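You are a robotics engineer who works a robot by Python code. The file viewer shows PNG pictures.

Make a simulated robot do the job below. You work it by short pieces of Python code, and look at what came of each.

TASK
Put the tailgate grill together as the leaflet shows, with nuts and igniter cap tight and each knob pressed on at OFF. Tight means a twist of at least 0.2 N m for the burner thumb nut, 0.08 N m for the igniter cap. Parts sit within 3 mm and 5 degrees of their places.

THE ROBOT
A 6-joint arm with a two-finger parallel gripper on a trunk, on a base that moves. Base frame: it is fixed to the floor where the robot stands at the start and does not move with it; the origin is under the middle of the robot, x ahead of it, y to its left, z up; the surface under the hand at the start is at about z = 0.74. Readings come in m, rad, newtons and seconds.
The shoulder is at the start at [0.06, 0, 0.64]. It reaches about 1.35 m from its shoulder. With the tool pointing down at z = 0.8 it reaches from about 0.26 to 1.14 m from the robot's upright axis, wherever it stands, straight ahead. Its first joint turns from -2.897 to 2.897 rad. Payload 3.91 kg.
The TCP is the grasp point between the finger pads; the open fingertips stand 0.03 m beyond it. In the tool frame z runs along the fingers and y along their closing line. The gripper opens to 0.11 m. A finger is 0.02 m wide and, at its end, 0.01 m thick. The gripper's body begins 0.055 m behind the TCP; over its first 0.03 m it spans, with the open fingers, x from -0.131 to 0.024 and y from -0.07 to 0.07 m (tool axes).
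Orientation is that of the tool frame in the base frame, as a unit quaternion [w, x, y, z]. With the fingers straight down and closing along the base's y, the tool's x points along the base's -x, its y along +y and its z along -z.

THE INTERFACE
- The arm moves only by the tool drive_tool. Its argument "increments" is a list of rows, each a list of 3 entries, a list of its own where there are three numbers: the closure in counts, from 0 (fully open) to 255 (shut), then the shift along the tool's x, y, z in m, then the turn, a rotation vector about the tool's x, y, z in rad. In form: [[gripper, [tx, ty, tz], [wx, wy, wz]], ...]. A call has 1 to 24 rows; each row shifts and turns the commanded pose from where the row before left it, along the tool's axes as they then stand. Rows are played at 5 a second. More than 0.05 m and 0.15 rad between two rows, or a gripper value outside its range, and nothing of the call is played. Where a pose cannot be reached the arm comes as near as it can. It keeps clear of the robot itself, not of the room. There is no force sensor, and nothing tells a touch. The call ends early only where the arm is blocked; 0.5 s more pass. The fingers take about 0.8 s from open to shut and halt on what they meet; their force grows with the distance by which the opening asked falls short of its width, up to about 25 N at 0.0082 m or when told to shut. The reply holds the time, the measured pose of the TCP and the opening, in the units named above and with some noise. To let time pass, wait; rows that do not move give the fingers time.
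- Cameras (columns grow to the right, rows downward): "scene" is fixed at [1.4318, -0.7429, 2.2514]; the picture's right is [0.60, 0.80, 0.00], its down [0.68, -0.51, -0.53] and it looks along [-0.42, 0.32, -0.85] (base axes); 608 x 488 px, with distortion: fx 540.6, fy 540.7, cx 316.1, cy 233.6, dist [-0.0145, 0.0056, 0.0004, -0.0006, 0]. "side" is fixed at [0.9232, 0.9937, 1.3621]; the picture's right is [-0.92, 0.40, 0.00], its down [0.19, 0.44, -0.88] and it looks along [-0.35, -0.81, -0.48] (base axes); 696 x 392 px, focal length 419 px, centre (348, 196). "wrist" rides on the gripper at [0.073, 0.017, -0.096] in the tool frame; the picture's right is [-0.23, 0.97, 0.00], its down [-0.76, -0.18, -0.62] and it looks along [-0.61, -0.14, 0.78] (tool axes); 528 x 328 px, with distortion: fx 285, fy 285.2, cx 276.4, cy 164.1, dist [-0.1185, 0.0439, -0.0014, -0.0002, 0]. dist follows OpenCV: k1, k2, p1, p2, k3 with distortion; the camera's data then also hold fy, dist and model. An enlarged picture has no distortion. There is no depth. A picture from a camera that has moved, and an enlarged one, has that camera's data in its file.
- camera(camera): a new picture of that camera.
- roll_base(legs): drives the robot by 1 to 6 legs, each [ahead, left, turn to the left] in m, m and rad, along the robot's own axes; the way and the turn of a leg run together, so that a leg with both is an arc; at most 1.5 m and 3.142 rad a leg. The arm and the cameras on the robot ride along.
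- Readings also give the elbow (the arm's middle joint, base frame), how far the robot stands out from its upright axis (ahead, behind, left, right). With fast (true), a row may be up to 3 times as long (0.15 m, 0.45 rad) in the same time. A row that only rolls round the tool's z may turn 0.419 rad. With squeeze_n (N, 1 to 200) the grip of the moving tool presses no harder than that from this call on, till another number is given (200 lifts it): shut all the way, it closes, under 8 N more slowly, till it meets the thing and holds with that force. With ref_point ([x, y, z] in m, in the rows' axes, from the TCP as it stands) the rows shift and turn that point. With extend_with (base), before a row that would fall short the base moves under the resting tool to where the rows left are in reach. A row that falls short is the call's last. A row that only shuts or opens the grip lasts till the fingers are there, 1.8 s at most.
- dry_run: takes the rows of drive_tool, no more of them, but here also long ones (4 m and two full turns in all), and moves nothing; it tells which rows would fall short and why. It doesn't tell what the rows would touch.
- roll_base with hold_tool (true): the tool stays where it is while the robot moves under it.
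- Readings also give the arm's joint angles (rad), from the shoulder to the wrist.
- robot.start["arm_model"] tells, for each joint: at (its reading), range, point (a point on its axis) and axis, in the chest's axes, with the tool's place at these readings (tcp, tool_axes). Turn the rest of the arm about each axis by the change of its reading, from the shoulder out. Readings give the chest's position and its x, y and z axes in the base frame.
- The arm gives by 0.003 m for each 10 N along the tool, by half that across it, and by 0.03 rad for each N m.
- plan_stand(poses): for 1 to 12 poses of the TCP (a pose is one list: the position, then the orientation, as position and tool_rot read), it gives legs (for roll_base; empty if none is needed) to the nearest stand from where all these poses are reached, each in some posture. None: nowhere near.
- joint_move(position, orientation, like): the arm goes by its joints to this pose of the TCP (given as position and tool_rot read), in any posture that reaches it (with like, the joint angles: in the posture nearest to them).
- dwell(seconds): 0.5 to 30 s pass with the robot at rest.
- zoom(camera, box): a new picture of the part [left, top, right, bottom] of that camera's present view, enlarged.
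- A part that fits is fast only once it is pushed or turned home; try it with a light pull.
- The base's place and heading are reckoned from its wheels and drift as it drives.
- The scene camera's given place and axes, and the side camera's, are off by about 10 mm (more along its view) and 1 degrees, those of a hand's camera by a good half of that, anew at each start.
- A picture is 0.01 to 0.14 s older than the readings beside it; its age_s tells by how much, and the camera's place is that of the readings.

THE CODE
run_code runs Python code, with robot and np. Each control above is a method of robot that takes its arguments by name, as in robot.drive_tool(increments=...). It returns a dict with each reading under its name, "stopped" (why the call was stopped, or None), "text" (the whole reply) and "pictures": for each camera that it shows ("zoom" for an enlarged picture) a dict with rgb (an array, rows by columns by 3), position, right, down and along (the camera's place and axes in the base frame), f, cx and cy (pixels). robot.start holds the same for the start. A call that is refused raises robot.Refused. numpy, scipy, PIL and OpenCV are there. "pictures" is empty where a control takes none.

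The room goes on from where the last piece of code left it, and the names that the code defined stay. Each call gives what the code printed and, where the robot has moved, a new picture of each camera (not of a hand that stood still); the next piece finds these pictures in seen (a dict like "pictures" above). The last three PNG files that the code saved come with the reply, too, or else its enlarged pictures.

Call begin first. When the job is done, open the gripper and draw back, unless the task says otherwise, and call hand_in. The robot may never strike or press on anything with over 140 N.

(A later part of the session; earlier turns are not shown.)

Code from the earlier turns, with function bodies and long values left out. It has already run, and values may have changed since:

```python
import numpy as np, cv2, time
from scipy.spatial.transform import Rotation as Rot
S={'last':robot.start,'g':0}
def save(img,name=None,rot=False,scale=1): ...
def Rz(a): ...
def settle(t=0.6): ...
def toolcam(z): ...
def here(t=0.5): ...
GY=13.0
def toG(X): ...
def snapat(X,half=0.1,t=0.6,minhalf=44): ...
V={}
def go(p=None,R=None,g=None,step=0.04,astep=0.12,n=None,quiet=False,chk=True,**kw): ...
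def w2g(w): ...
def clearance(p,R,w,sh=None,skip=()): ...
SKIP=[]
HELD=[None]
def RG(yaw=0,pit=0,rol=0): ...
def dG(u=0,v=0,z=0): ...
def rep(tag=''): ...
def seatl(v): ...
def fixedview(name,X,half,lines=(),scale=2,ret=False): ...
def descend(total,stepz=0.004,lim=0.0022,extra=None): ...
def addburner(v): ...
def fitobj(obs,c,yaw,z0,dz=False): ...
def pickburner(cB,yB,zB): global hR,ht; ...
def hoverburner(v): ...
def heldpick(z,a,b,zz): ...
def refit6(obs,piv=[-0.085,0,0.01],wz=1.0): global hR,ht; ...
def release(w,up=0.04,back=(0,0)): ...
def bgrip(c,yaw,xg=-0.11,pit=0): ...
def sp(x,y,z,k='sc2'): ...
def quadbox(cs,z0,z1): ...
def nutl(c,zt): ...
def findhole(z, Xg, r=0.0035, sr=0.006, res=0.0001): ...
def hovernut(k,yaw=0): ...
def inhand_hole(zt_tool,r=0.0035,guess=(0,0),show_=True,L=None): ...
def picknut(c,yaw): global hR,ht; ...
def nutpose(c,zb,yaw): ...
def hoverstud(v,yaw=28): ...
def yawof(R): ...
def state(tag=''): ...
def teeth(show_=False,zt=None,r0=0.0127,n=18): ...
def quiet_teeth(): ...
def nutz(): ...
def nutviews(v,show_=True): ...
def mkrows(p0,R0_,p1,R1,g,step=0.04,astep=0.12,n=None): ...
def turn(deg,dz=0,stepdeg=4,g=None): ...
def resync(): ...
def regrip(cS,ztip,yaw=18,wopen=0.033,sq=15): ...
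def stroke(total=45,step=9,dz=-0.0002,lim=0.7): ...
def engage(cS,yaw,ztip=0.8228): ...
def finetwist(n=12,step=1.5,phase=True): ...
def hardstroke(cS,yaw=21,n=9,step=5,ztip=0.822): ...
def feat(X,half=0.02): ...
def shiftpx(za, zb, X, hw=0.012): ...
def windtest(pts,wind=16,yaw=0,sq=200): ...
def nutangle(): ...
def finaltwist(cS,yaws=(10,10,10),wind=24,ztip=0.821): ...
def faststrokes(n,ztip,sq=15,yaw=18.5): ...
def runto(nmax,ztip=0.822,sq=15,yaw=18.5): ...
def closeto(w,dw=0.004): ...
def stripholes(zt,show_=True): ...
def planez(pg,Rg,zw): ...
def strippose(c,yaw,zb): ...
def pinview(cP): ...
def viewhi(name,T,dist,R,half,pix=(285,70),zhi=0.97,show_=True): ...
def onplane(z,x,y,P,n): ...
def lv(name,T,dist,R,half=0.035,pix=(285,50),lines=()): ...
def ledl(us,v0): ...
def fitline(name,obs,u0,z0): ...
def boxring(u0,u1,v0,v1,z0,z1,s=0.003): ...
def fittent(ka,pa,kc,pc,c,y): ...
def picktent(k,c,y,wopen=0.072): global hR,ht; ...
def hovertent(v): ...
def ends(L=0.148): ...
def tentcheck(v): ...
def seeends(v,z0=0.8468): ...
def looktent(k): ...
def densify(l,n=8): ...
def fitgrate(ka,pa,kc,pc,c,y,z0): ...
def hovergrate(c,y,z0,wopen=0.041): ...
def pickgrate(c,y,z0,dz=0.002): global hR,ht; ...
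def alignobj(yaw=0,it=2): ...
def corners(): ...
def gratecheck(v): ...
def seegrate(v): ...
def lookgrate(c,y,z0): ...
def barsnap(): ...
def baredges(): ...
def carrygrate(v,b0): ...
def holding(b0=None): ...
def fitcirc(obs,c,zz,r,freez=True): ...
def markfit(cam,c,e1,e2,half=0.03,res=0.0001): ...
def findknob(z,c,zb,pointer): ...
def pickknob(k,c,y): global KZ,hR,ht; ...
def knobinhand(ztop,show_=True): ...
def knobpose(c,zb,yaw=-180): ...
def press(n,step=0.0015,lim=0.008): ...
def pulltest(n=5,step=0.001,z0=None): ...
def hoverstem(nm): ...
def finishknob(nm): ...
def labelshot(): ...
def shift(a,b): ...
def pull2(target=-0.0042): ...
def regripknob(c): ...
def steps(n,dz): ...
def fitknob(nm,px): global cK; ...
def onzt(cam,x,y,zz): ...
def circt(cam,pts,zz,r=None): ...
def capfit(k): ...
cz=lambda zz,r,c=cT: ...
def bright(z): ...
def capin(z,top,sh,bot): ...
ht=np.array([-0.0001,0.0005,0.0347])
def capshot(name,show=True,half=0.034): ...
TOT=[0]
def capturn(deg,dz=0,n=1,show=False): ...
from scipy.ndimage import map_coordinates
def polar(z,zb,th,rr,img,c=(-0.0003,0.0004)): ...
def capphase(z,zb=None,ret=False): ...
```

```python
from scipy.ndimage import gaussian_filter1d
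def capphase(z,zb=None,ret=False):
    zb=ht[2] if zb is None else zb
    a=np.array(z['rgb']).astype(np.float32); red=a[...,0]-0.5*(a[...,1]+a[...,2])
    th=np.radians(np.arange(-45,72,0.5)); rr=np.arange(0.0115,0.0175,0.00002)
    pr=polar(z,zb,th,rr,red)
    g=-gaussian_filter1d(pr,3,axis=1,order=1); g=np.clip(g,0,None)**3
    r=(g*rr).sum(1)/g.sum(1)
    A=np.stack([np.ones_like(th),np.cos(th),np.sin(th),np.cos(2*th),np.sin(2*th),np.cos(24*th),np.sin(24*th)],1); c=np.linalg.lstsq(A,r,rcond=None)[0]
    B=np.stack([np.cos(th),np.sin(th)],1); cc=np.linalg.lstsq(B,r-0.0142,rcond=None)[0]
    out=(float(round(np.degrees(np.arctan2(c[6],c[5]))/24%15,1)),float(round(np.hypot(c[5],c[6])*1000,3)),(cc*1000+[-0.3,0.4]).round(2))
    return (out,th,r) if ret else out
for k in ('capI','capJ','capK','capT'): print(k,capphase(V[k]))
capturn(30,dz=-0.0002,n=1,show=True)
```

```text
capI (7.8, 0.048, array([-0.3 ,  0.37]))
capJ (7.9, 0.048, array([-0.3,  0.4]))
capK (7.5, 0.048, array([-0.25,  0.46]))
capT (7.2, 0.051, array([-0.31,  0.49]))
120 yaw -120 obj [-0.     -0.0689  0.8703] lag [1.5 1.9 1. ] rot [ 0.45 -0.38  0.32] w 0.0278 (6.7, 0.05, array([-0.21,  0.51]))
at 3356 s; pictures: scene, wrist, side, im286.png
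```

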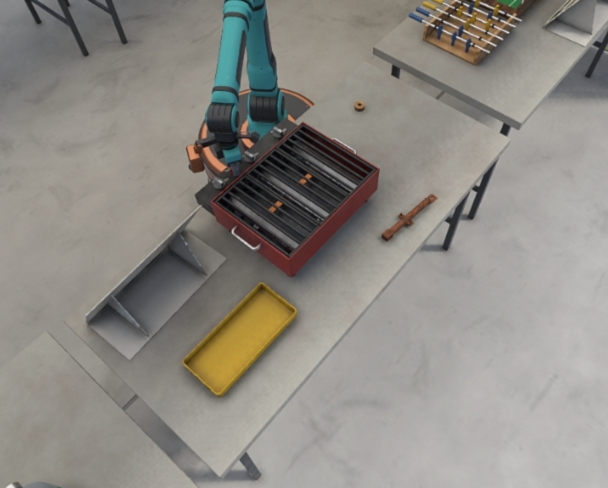

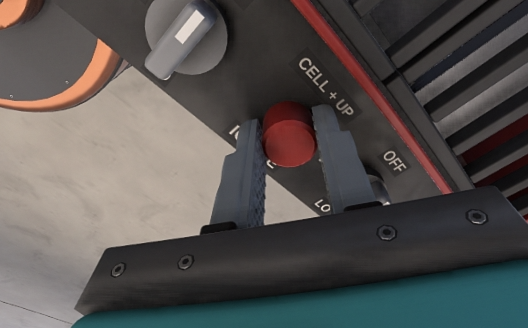

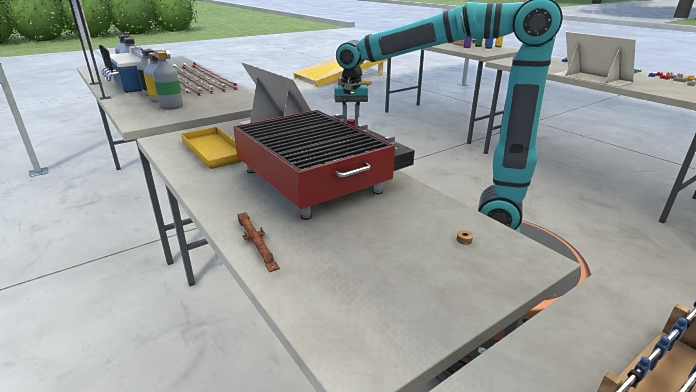

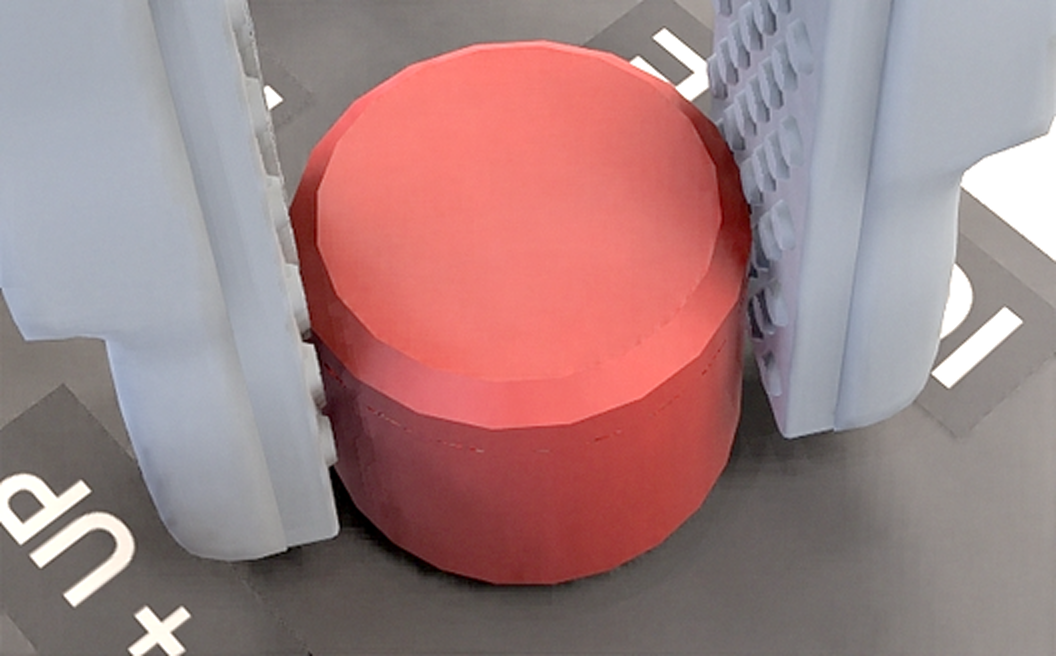

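```python
def capregrip(yaw,sq=14,dzfree=0.0,show=False):
    go(g=w2g(0.037),quiet=True,chk=False,squeeze_n=200); settle(0.6)
    turn(yawof(S['R'])-yaw,dz=dzfree,stepdeg=10)
    z=capshot('capO',show=show); p,R=z['TP'],z['TR']
    print('open: yaw %.0f'%yawof(S['R']),'tip',toG(p+R[:,2]*0.03),'lag',((p-S['p'])@Rz(GY)*1000).round(1),capphase(z))
HELD[0]=None
capregrip(45,dzfree=0.0008,show=True)
```

```text
open: yaw 45 tip [-0.0021 -0.071   0.8761] lag [ 0.2 -0.3  1.4] (3.9, 0.047, array([-0.18, -0.2 ]))
at 3364 s; pictures: scene, wrist, side, im287.png
```

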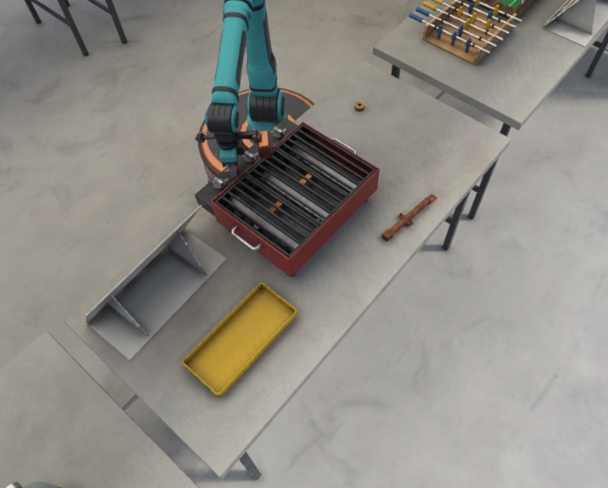

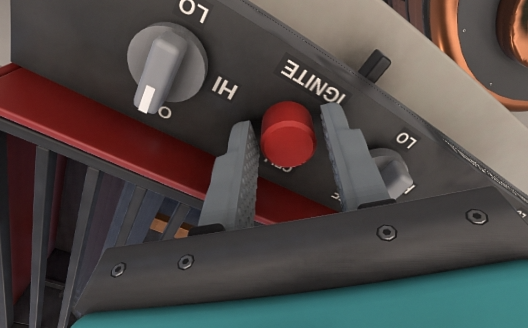

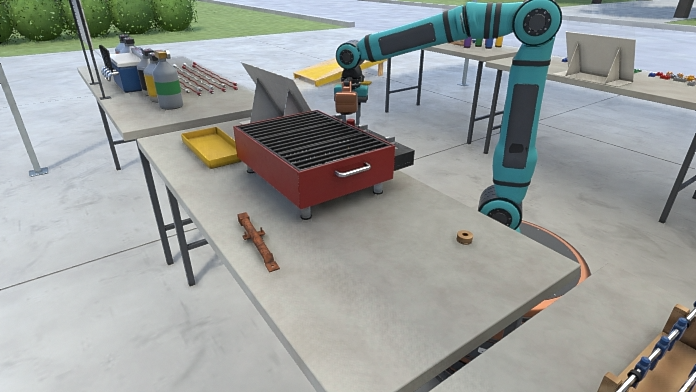

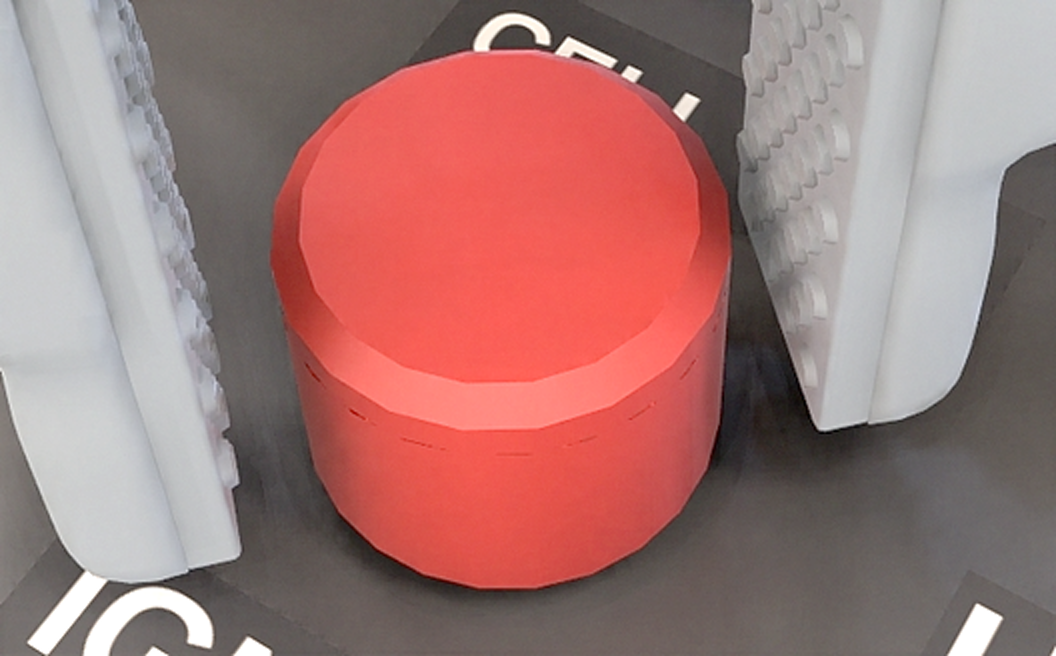

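```python
def capphase(z,zb=None):
    zb=ht[2] if zb is None else zb
    a=np.array(z['rgb']).astype(np.float32); red=a[...,0]-0.5*(a[...,1]+a[...,2])
    th=np.radians(np.arange(-45,72,0.5)); rr=np.arange(0.0115,0.0175,0.00002); c0=np.array([-0.0002,0.0003])
    for it in range(2):
        pr=polar(z,zb,th,rr,red,c0)
        g=-gaussian_filter1d(pr,3,axis=1,order=1); g=np.clip(g,0,None)**3
        r=(g*rr).sum(1)/g.sum(1)
        B=np.stack([np.cos(th),np.sin(th)],1); c0=c0+np.linalg.lstsq(B,r-0.0142,rcond=None)[0]
    A=np.stack([np.ones_like(th),np.cos(th),np.sin(th),np.cos(2*th),np.sin(2*th),np.cos(24*th),np.sin(24*th)],1); c=np.linalg.lstsq(A,r,rcond=None)[0]
    return (float(round(np.degrees(np.arctan2(c[6],c[5]))/24%15,1)),float(round(np.hypot(c[5],c[6])*1000,3)),(c0*1000).round(2))
for k in ('capK','capT','capO'): print(k,capphase(V[k]))
def capclose(sq):
    go(g=255,quiet=True,chk=False,squeeze_n=sq); settle(0.9)
    z=capshot('capT',show=False); p,R=z['TP'],z['TR']
    print('closed: obj',toG(p+R@ht),'lag',((p-S['p'])@Rz(GY)*1000).round(1),'rot',(np.degrees(Rot.from_matrix(R@S['R'].T).as_rotvec())@Rz(GY)).round(2),'w',S['last']['gripper_width'],capphase(z))
capclose(12)
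capturn(20,dz=-0.00018,n=6,show=True)
```

```text
capK (7.4, 0.048, array([-0.25,  0.46]))
capT (6.4, 0.05, array([-0.21,  0.51]))
capO (6.0, 0.047, array([-0.17, -0.2 ]))
closed: obj [-0.0019 -0.0706  0.8698] lag [ 0.4 -0.2 -0.2] rot [-0.05 -0.21  0.14] w 0.0287 (6.1, 0.05, array([-0.52,  0.46]))
140 yaw 25 obj [-0.0025 -0.0702  0.8696] lag [-0.2  0.2 -0.2] rot [-0.14 -0.1   0.24] w 0.0287 (6.0, 0.051, array([-0.52,  0.46]))
160 yaw 5 obj [-0.0025 -0.0708  0.8698] lag [-0.4 -0.5  0.1] rot [ 0.03 -0.02  0.33] w 0.0287 (6.2, 0.046, array([-0.53,  0.49]))
180 yaw -15 obj [-0.003  -0.0692  0.8701] lag [-1.   1.   0.7] rot [0.08 0.06 0.43] w 0.0287 (6.3, 0.048, array([-0.57,  0.5 ]))
200 yaw -35 obj [-0.0024 -0.0698  0.8695] lag [-0.4  0.4  0.3] rot [0.42 0.15 0.13] w 0.0287 (5.9, 0.047, array([-0.62,  0.49]))
220 yaw -55 obj [-0.0015 -0.0703  0.869 ] lag [ 0.2 -0.1 -0. ] rot [ 0.59 -0.05  0.15] w 0.0287 (6.3, 0.048, array([-0.6 ,  0.46]))
240 yaw -75 obj [-0.0005 -0.0694  0.8693] lag [1.2 1.1 0.5] rot [ 0.45 -0.14  0.35] w 0.0287 (6.5, 0.048, array([-0.5 ,  0.46]))
at 3381 s; pictures: scene, wrist, side, im288.png
```

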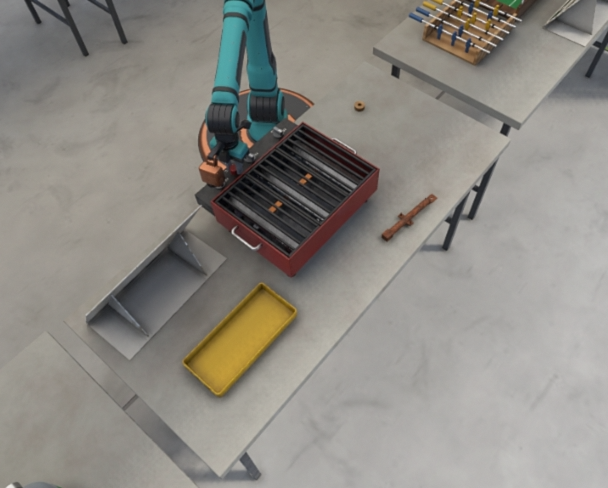

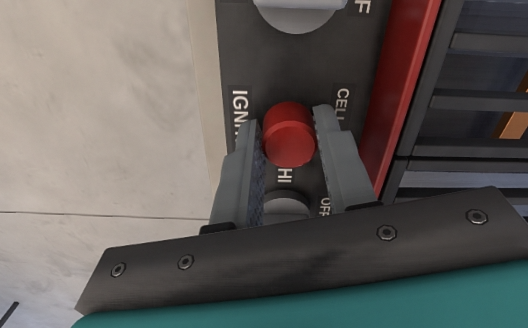

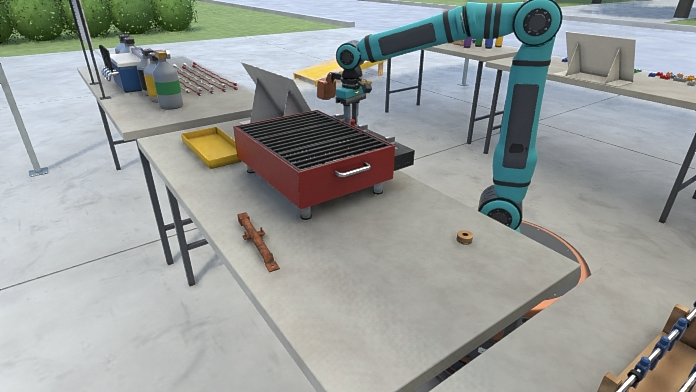

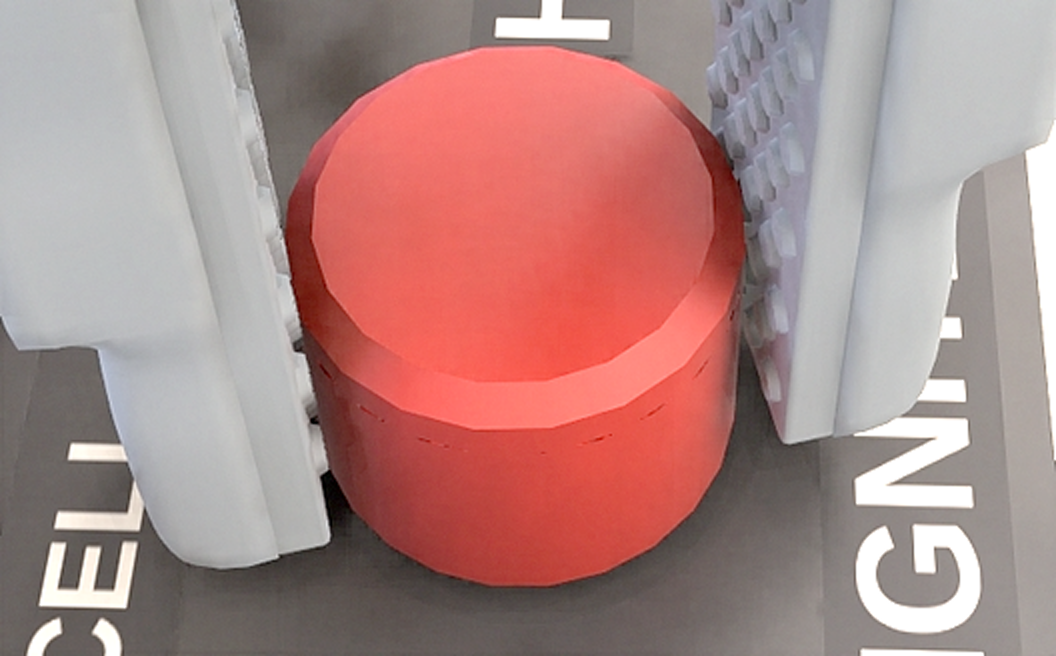

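```python
def capstroke(n,deg=20,dz=-0.00014,show=True):
    ph0=capphase(V['capT'])[0]
    for i in range(n):
        capturn(deg,dz=dz,n=1)
        ph=capphase(V['capT'])[0]; d=(ph-ph0+7.5)%15-7.5; ph0=ph
        if abs(d)>1.5: print('phase change',round(d,1)); break
    if show: save(bright(V['capT']),rot=True,scale=2)
    return abs(d)>1.5
capregrip(60); capclose(12)
capstroke(6)
```

```text
open: yaw 60 tip [-0.0028 -0.0709  0.8729] lag [-0.7 -0.2 -0.6] (6.3, 0.047, array([-0.43, -0.55]))
closed: obj [-0.0013 -0.0712  0.8687] lag [ 1.1 -0.7 -0.1] rot [-0.   -0.32  0.29] w 0.0286 (6.5, 0.047, array([0.24, 0.48]))
260 yaw 40 obj [-0.0011 -0.0707  0.8687] lag [ 1.1 -0.4 -0.1] rot [ 0.01 -0.31  0.18] w 0.0286 (6.5, 0.048, array([0.25, 0.47]))
280 yaw 20 obj [-0.0013 -0.0704  0.8685] lag [ 0.7 -0.1 -0.2] rot [ 0.01 -0.28  0.23] w 0.0286 (6.3, 0.049, array([0.24, 0.46]))
300 yaw 0 obj [-0.0014 -0.0695  0.8686] lag [0.5 0.7 0.1] rot [ 0.03 -0.36 -0.02] w 0.0286 (6.0, 0.046, array([0.26, 0.42]))
320 yaw -20 obj [-0.0017 -0.0699  0.8691] lag [-0.   0.4  0.7] rot [ 0.1  -0.33  0.11] w 0.0286 (5.8, 0.047, array([0.21, 0.47]))
340 yaw -40 obj [-0.0011 -0.0696  0.8684] lag [0.7 0.7 0. ] rot [ 0.29 -0.02  0.19] w 0.0286 (5.6, 0.048, array([0.1 , 0.41]))
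360 yaw -60 obj [-0.0012 -0.0698  0.8679] lag [ 0.3  0.5 -0.4] rot [ 0.41 -0.2   0.47] w 0.0286 (5.6, 0.047, array([0.04, 0.43]))
at 3405 s; pictures: scene, wrist, side, im289.png
```

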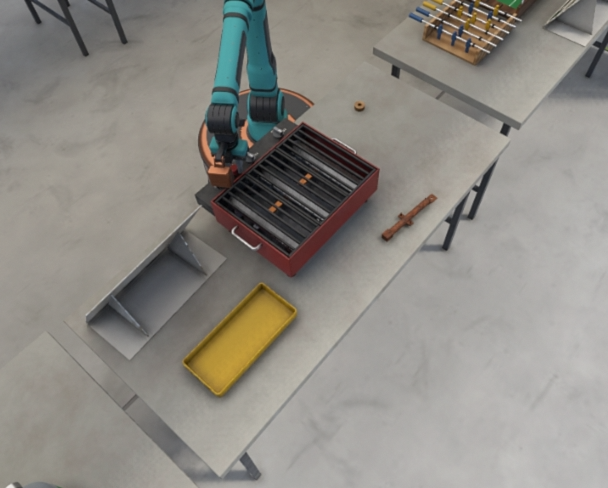

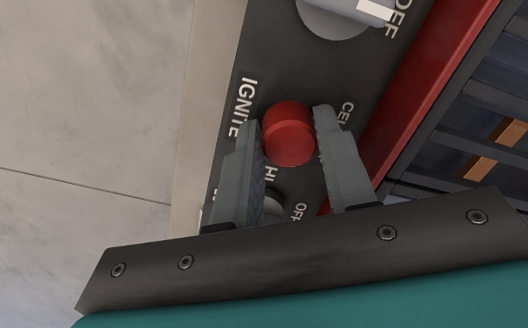

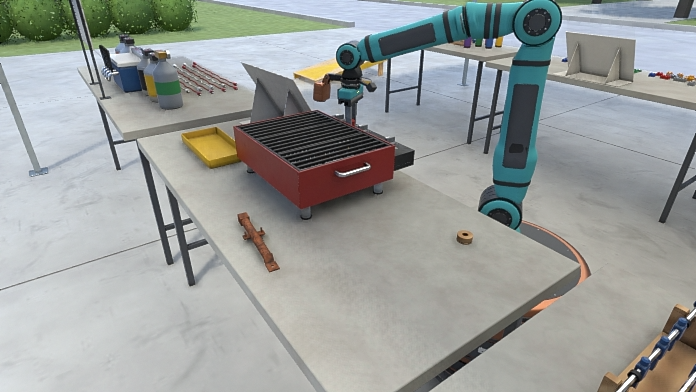

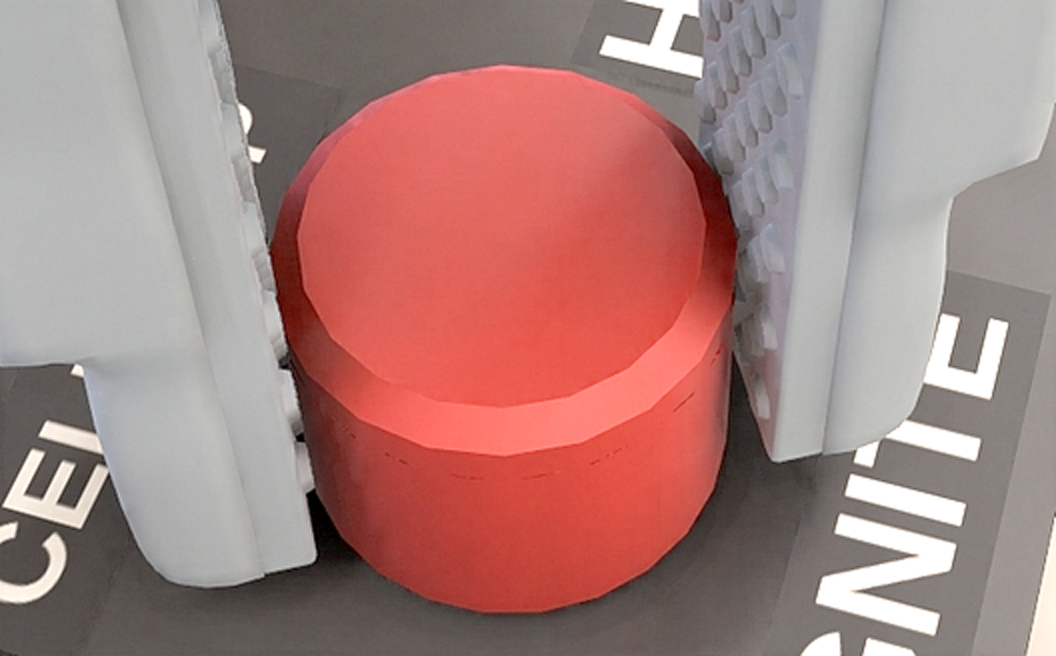

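```python
capregrip(60); capclose(12)
capstroke(6)
```

```text
open: yaw 60 tip [-0.0019 -0.0707  0.8719] lag [ 0.3 -0.1 -1. ] (5.1, 0.049, array([-0.43, -0.94]))
closed: obj [-0.0009 -0.0714  0.8682] lag [ 1.7 -1.2 -0.1] rot [ 0.25 -0.02  0.28] w 0.0286 (5.4, 0.052, array([0.02, 0.41]))
380 yaw 40 obj [-0.0008 -0.0714  0.8688] lag [ 1.5 -1.2  0.6] rot [ 0.16 -0.13  0.43] w 0.0286 (5.3, 0.05, array([0.03, 0.42]))
400 yaw 20 obj [-0.001  -0.0711  0.8678] lag [ 1.2 -0.9 -0.2] rot [ 0.15 -0.21  0.4 ] w 0.0286 (5.3, 0.05, array([0.02, 0.41]))
420 yaw 0 obj [-0.0012 -0.0709  0.8677] lag [ 0.8 -0.7 -0.2] rot [ 0.13 -0.26  0.45] w 0.0286 (5.5, 0.049, array([0.03, 0.45]))
440 yaw -20 obj [-0.0021 -0.0701  0.868 ] lag [-0.3  0.2  0.2] rot [ 0.08 -0.21  0.39] w 0.0286 (5.5, 0.05, array([0.03, 0.45]))
460 yaw -40 obj [-0.0009 -0.0701  0.867 ] lag [ 0.7  0.3 -0.7] rot [ 0.17 -0.3   0.33] w 0.0286 (5.6, 0.048, array([0.02, 0.44]))
480 yaw -60 obj [-0.001  -0.0702  0.8677] lag [0.6 0.2 0.1] rot [ 0.25 -0.21  0.4 ] w 0.0286 (5.9, 0.048, array([0.03, 0.43]))
at 3428 s; pictures: scene, wrist, side, im290.png
```

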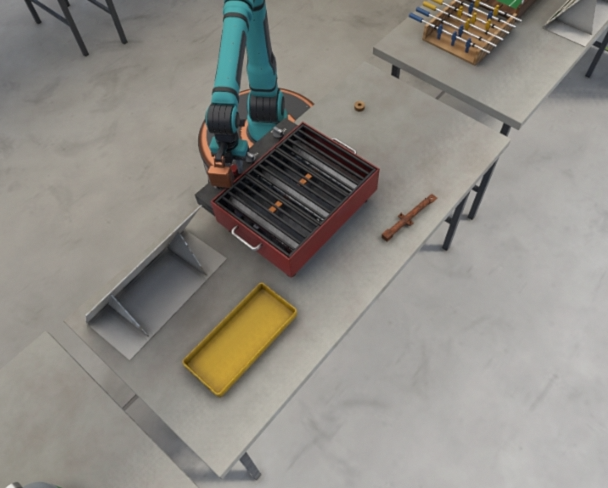

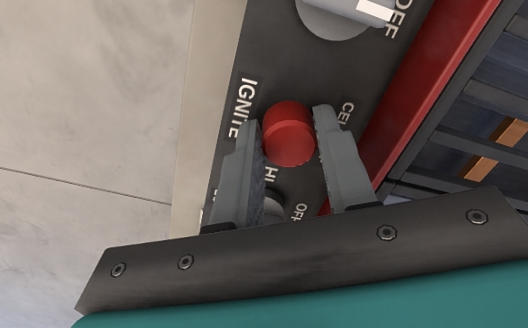

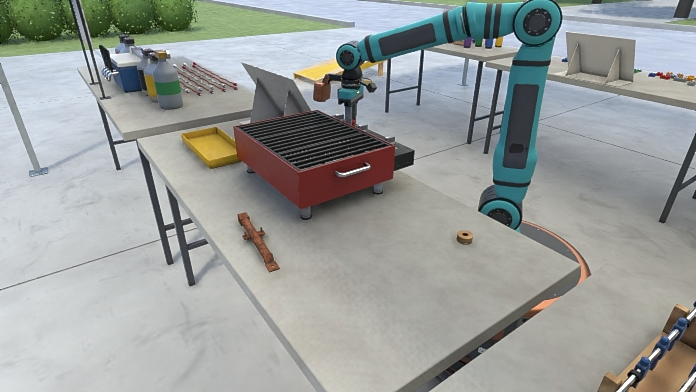

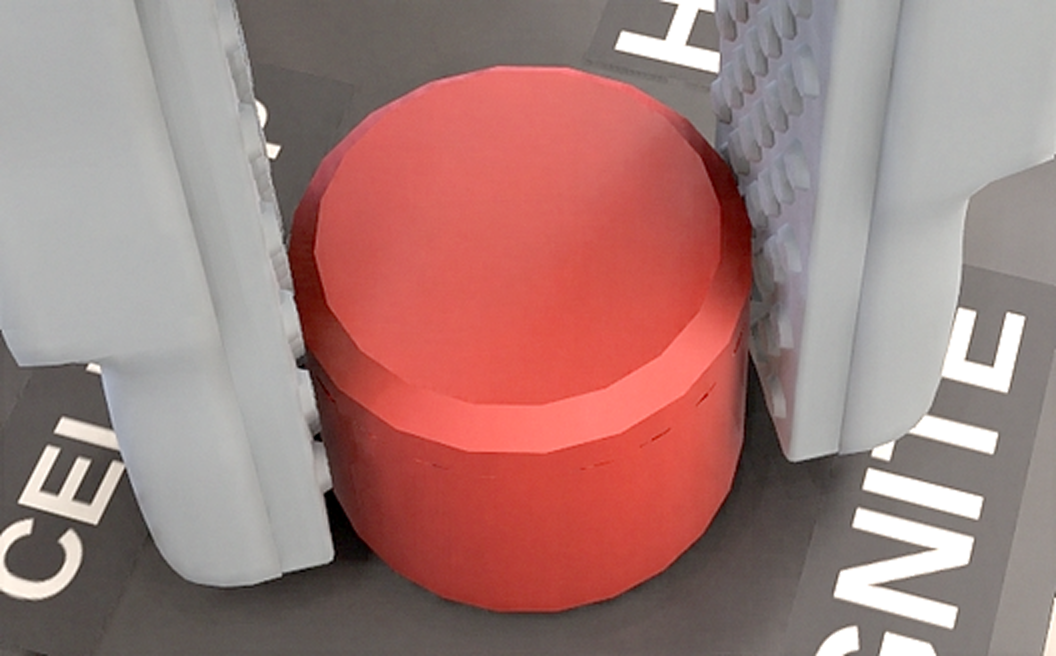

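```python
capregrip(60); go(S['p']+dG(0.0006,-0.0004,0),quiet=True,chk=False); capclose(12)
capstroke(6,dz=-0.0001)
```

```text
open: yaw 60 tip [-0.0015 -0.0712  0.8715] lag [ 0.7 -0.5 -0.8] (6.0, 0.047, array([-0.4 , -0.82]))
closed: obj [-0.0011 -0.0707  0.867 ] lag [ 1.1 -0.1 -0.7] rot [0.27 0.27 0.4 ] w 0.0276 (6.1, 0.048, array([-0.19,  0.3 ]))
500 yaw 40 obj [-0.0014 -0.0708  0.8675] lag [ 0.5 -0.2 -0.1] rot [0.27 0.12 0.41] w 0.0278 (6.0, 0.048, array([-0.19,  0.37]))
520 yaw 20 obj [-0.0023 -0.0709  0.8673] lag [-0.6 -0.5 -0.1] rot [0.45 0.08 0.38] w 0.0278 (6.0, 0.048, array([-0.19,  0.37]))
540 yaw 0 obj [-0.0023 -0.0709  0.8672] lag [-0.8 -0.4 -0.2] rot [ 0.27 -0.14  0.46] w 0.0278 (5.9, 0.047, array([-0.21,  0.38]))
560 yaw -20 obj [-0.0015 -0.0704  0.8665] lag [-0.1  0.2 -0.7] rot [ 0.25 -0.01  0.36] w 0.0278 (5.7, 0.047, array([-0.2,  0.4]))
580 yaw -40 obj [-0.0017 -0.0697  0.8667] lag [-0.4  0.8 -0.4] rot [0.43 0.14 0.43] w 0.0274 (5.8, 0.048, array([-0.25,  0.4 ]))
600 yaw -60 obj [-0.0015 -0.0696  0.8662] lag [-0.4  1.1 -0.9] rot [ 0.49 -0.06  0.43] w 0.0279 (5.7, 0.048, array([-0.21,  0.43]))
at 3451 s; pictures: scene, wrist, side, im291.png
```

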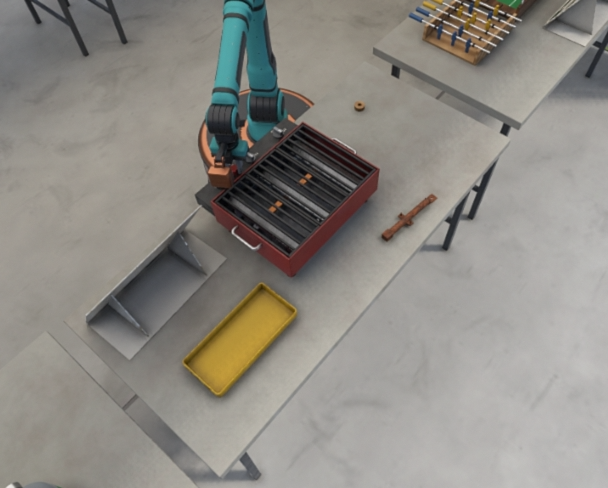

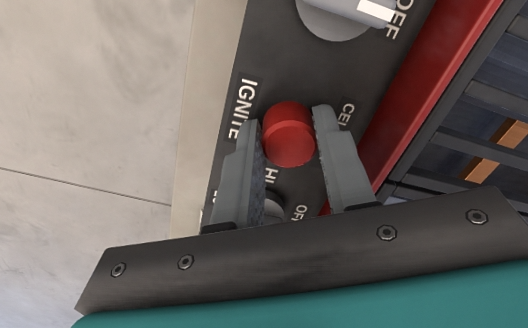

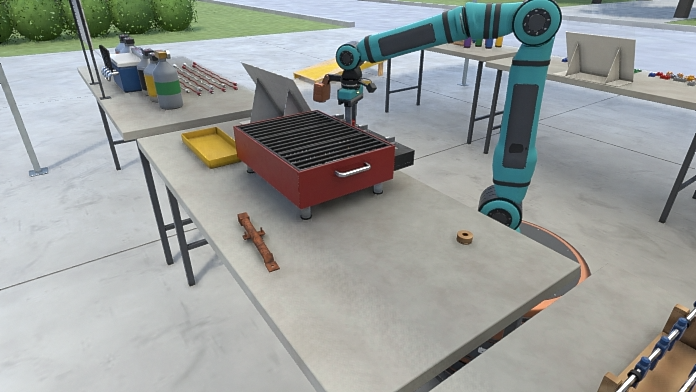

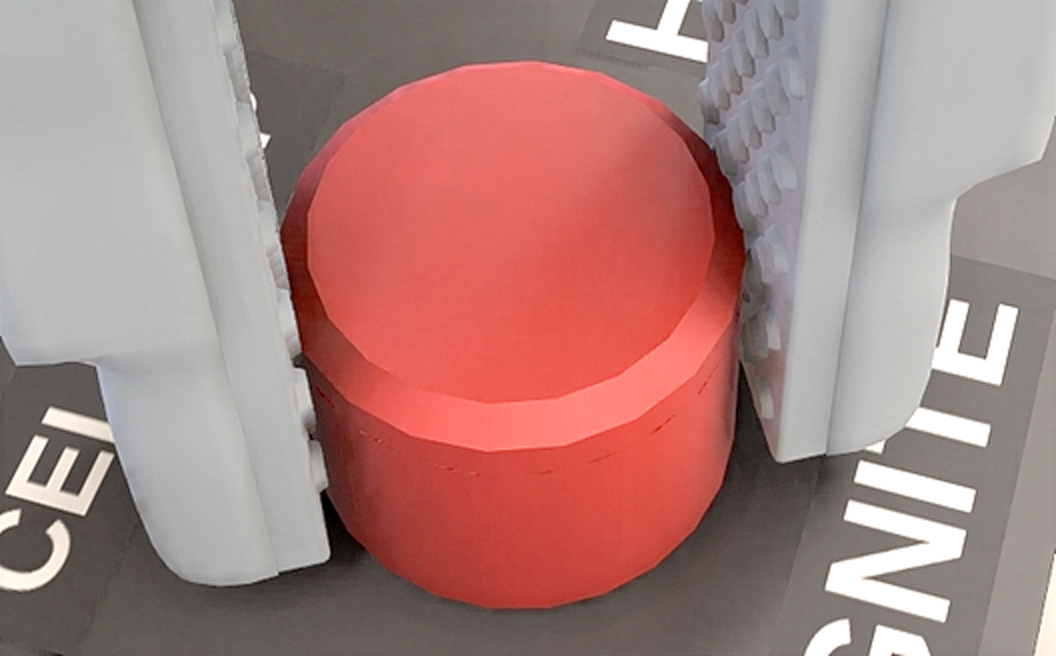

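```python
capregrip(60); capclose(12)
capstroke(6,dz=-0.00006)
```

```text
open: yaw 60 tip [-0.0015 -0.0716  0.8718] lag [ 0.  -0.5  0. ] (6.1, 0.048, array([0.11, 0.02]))
closed: obj [-0.0011 -0.0715  0.867 ] lag [ 0.8 -0.8  0. ] rot [ 0.18 -0.14  0.44] w 0.0286 (5.9, 0.046, array([0.1 , 0.43]))
620 yaw 40 obj [-0.0012 -0.0705  0.8665] lag [ 0.6  0.1 -0.4] rot [ 0.22 -0.07  0.57] w 0.0286 (5.8, 0.047, array([0.1 , 0.48]))
640 yaw 20 obj [-0.0017 -0.0708  0.8662] lag [-0.  -0.2 -0.6] rot [ 0.21 -0.06  0.51] w 0.0286 (5.7, 0.049, array([0.08, 0.47]))
660 yaw 0 obj [-0.0021 -0.0705  0.8665] lag [-0.6 -0.  -0.2] rot [ 0.25 -0.05  0.62] w 0.0286 (5.8, 0.045, array([0.07, 0.46]))
680 yaw -20 obj [-0.0019 -0.0698  0.8659] lag [-0.5  0.8 -0.8] rot [0.32 0.13 0.37] w 0.0286 (5.6, 0.047, array([0.04, 0.46]))
700 yaw -40 obj [-0.0006 -0.0703  0.8665] lag [ 0.6  0.4 -0. ] rot [0.15 0.05 0.45] w 0.0285 (5.4, 0.051, array([0.06, 0.47]))
720 yaw -60 obj [-0.0012 -0.0702  0.8656] lag [-0.4  0.5 -0.8] rot [ 0.47 -0.45  0.52] w 0.0283 (1.6, 0.049, array([-0.2 ,  0.39]))
phase change -3.8
at 3474 s; pictures: scene, wrist, side, im292.png
```

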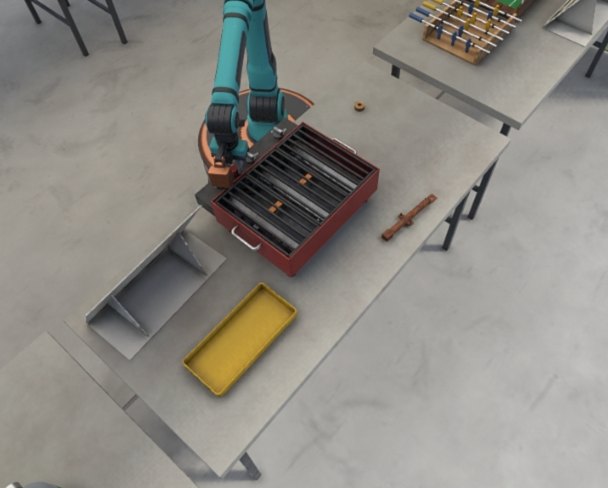

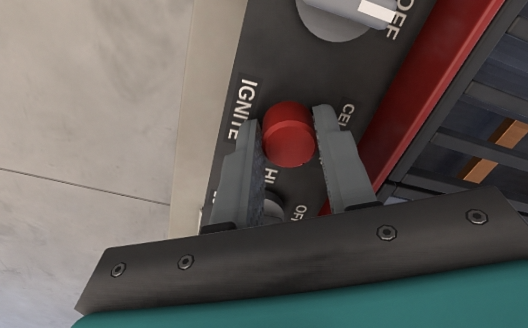

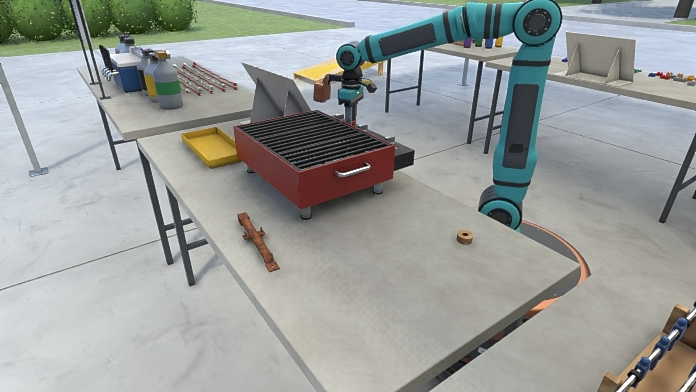

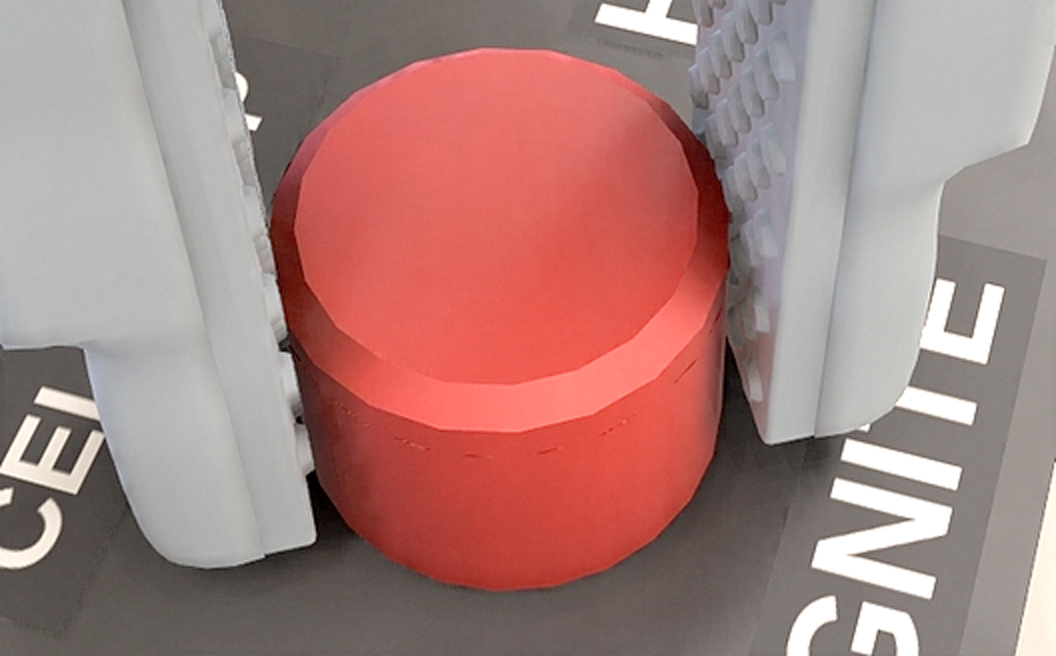

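```python
capturn(6,n=4,show=True)
```

```text
726 yaw -66 obj [-0.     -0.0699  0.8662] lag [ 1.   0.9 -0.2] rot [ 0.48 -0.16  0.48] w 0.0278 (11.1, 0.047, array([-0.03,  0.39]))
732 yaw -72 obj [-0.0009 -0.0704  0.8654] lag [ 0.1  0.5 -1. ] rot [ 0.22 -0.03  0.72] w 0.0278 (9.8, 0.047, array([0.22, 0.46]))
WARN off aim: t 3479.2 p [ 0.3702 -0.2897  0.9001] err [ 0.8813  0.8349 -1.0313] rot err deg [ 0.6  -0.18  1.27] w 0.0278 stop None
738 yaw -78 obj [ 0.0004 -0.0705  0.8654] lag [ 1.3  0.3 -1. ] rot [ 0.49 -0.28  1.04] w 0.0278 (5.8, 0.05, array([0.35, 0.41]))
WARN off aim: t 3481.0 p [ 0.3706 -0.2909  0.901 ] err [ 1.2813 -0.3651 -0.1313] rot err deg [ 0.49 -0.14  1.25] w 0.0283 stop None
744 yaw -84 obj [-0.0008 -0.0719  0.8658] lag [ 0.2 -1.  -0.7] rot [ 0.51 -0.18  0.99] w 0.0282 (14.9, 0.048, array([1.08, 0.42]))
at 3482 s; pictures: scene, wrist, side, im293.png
```

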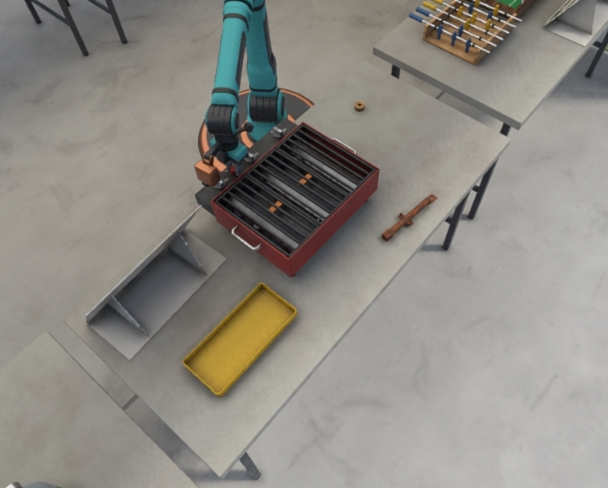

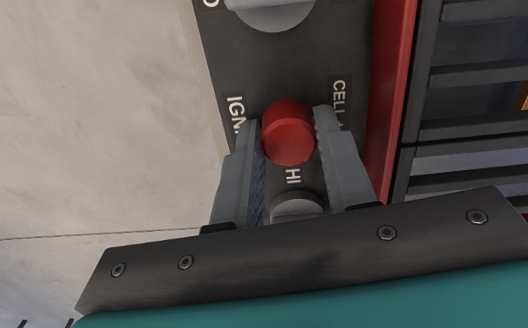

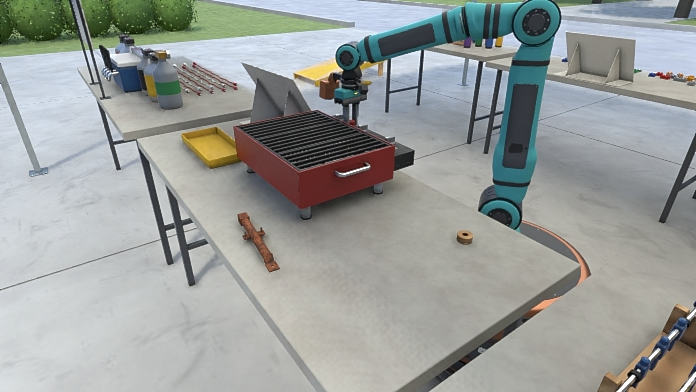

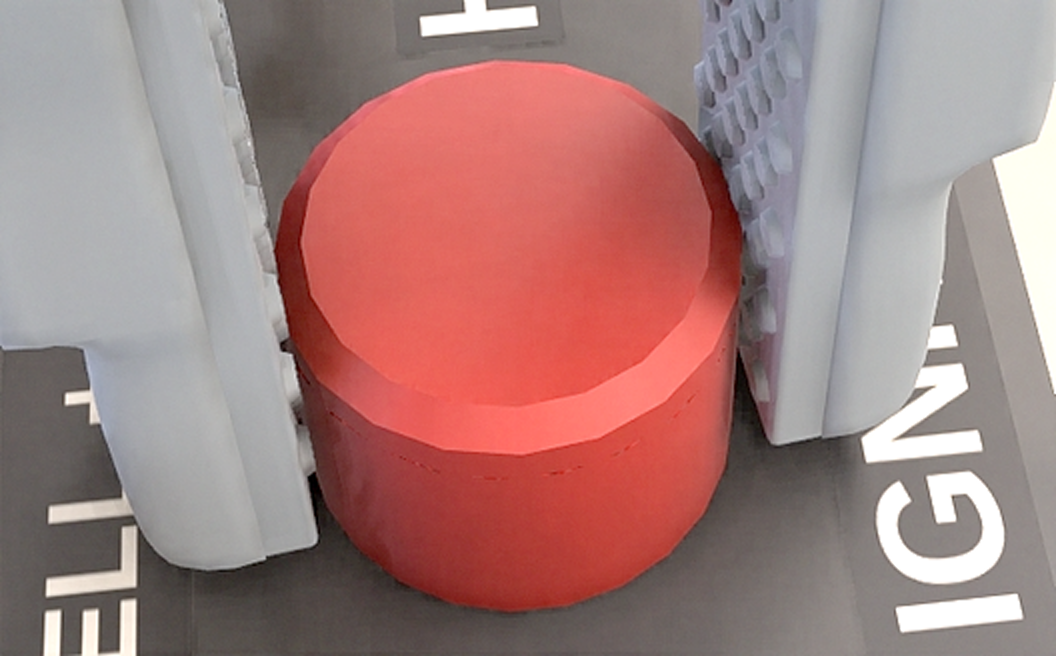

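```python
go(g=w2g(0.037),quiet=True,chk=False,squeeze_n=200); settle(0.8)
z=capshot('capO',show=False); print('released',capphase(z)); rep()
capregrip(0); capclose(12)
capturn(5,n=6,show=True)
```

```text
released (14.4, 0.049, array([1.41, 1.19]))
 G [-0.002  -0.0721  0.9016] lag mm [-0.4 -1.   0.4] rot [0.23 0.25 0.54] w 0.0363
open: yaw 0 tip [-0.0008 -0.0715  0.8706] lag [ 0.9 -0.4 -0.5] (8.1, 0.047, array([0.73, 0.99]))
closed: obj [-0.0008 -0.0709  0.8661] lag [ 0.7 -0.4 -0.3] rot [0.16 0.   0.38] w 0.0278 (8.2, 0.047, array([0.64, 0.41]))
749 yaw -5 obj [-0.0017 -0.0695  0.8656] lag [-0.2  0.9 -0.9] rot [0.42 0.13 0.74] w 0.0278 (3.4, 0.052, array([0.09, 0.36]))
WARN off aim: t 3495.1 p [ 0.3688 -0.2897  0.9007] err [-0.5187  0.8349 -0.4313] rot err deg [ 0.24 -0.16  1.18] w 0.0282 stop None
754 yaw -10 obj [-0.001  -0.0709  0.8658] lag [ 0.2 -0.2 -0.6] rot [ 0.05 -0.15  0.88] w 0.028 (14.1, 0.047, array([0.42, 0.43]))
WARN off aim: t 3497.0 p [ 0.3682 -0.2897  0.9007] err [-1.1187  0.8349 -0.4313] rot err deg [0.35 0.06 1.24] w 0.0285 stop None
759 yaw -15 obj [-0.0017 -0.0707  0.866 ] lag [-0.3 -0.2 -0.4] rot [0.29 0.06 0.94] w 0.0284 (8.8, 0.047, array([-0.21,  0.43]))
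764 yaw -20 obj [-0.001  -0.0704  0.8661] lag [ 0.   0.1 -0.3] rot [ 0.31 -0.42  0.6 ] w 0.0286 (3.3, 0.049, array([0.49, 0.39]))
769 yaw -25 obj [-0.0016 -0.0701  0.8661] lag [-0.4  0.4 -0.3] rot [0.3 0.  0.5] w 0.0285 (13.5, 0.046, array([-0.14,  0.41]))
WARN off aim: t 3502.6 p [ 0.369  -0.2897  0.9011] err [-0.3187  0.8349 -0.0313] rot err deg [0.46 0.   1.49] w 0.0285 stop None
774 yaw -30 obj [-0.0009 -0.07    0.8669] lag [0.3 0.5 0.5] rot [ 0.39 -0.08  1.01] w 0.0283 (8.9, 0.046, array([0.7 , 0.39]))
at 3504 s; pictures: scene, wrist, side, im294.png
```

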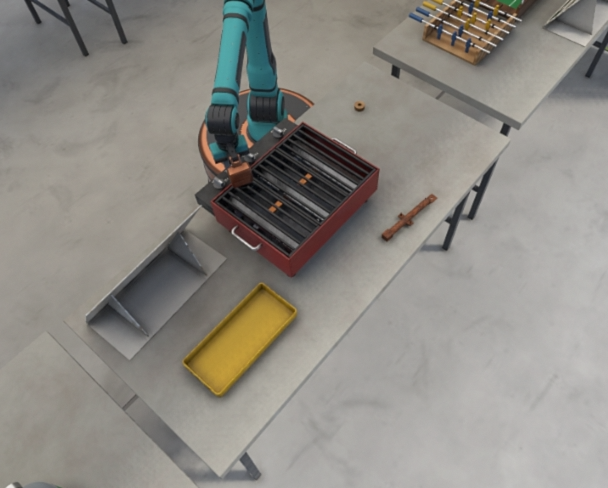

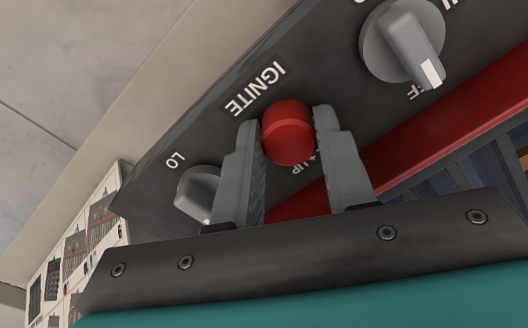

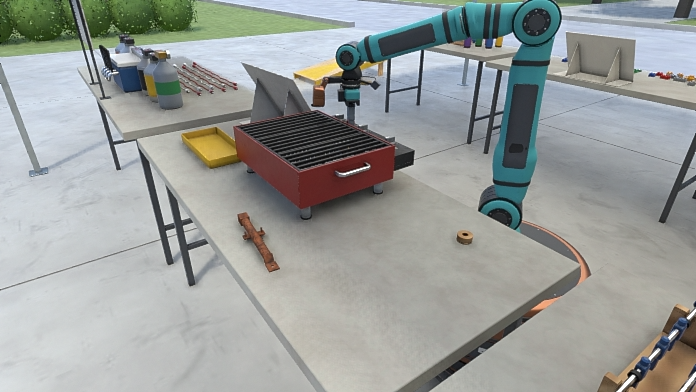

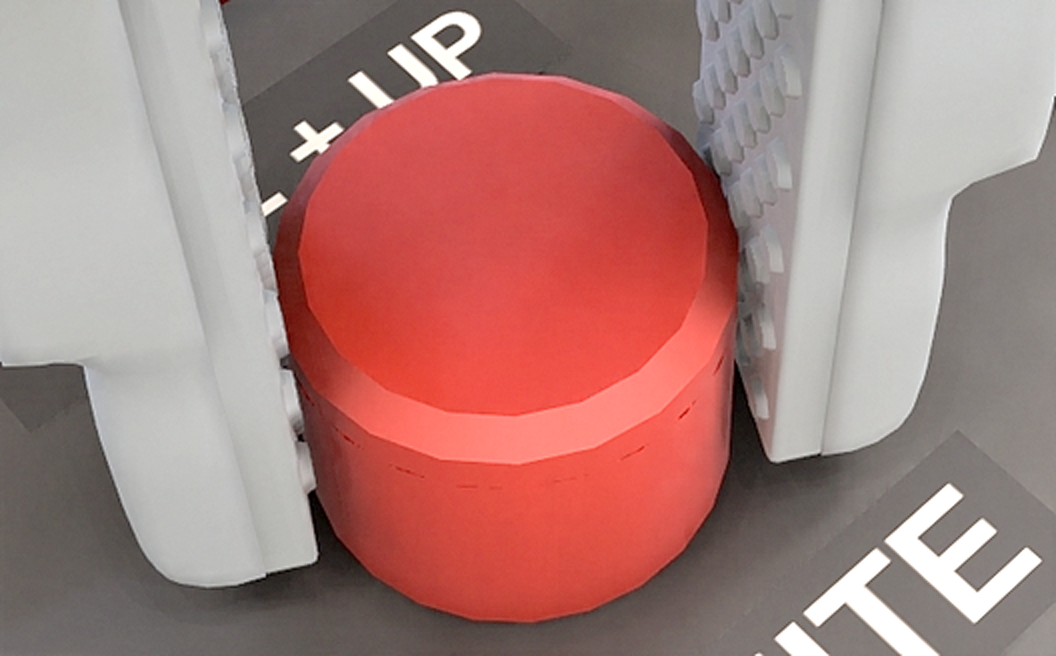

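```python
go(g=w2g(0.037),quiet=True,chk=False,squeeze_n=200); settle(0.8)
capclose(12)
for i in range(2):
    go(S['p']+dG(0,0,0.0011),quiet=True,chk=False); z=capshot('capT',show=False); p,R=z['TP'],z['TR']
    print('pull: obj',toG(p+R@ht),'lag',((p-S['p'])@Rz(GY)*1000).round(1),capphase(z))
go(S['p']+dG(0,0,-0.0022),quiet=True,chk=False)
go(g=w2g(0.040),quiet=True,chk=False,squeeze_n=200); settle(0.8)
z=capshot('capO',show=False); print('released',capphase(z))
go(S['p']+dG(0,0,0.03),step=0.01,quiet=True,chk=False)
go([S['p'][0],S['p'][1],1.0],quiet=True,chk=False); SKIP.clear(); resync(); rep()
```

```text
closed: obj [-0.0007 -0.0703  0.8666] lag [0.4 0.3 0.2] rot [ 0.35 -0.21  0.84] w 0.0281 (8.6, 0.044, array([0.9 , 0.42]))
pull: obj [-0.0007 -0.0702  0.8666] lag [ 0.4  0.3 -0.9] (8.6, 0.046, array([0.91, 0.41]))
pull: obj [-0.0007 -0.0702  0.8667] lag [ 0.4  0.3 -2. ] (8.5, 0.048, array([0.91, 0.4 ]))
released (8.5, 0.049, array([0.55, 1.62]))
resync [ 0.2 -0.9  0.3] [0.18 0.17 0.73] spread [-0.9  0.1  0.3] [-0.02  0.05  0.22]
 G [-0.0013 -0.0723  1.0001] lag mm [ 0.4 -0.2 -0.2] rot [ 0.01 -0.03 -0.11] w 0.0402
at 3520 s; pictures: scene, wrist, side, 7544_zoom.png, 7549_zoom.png, 7556_zoom.png
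```

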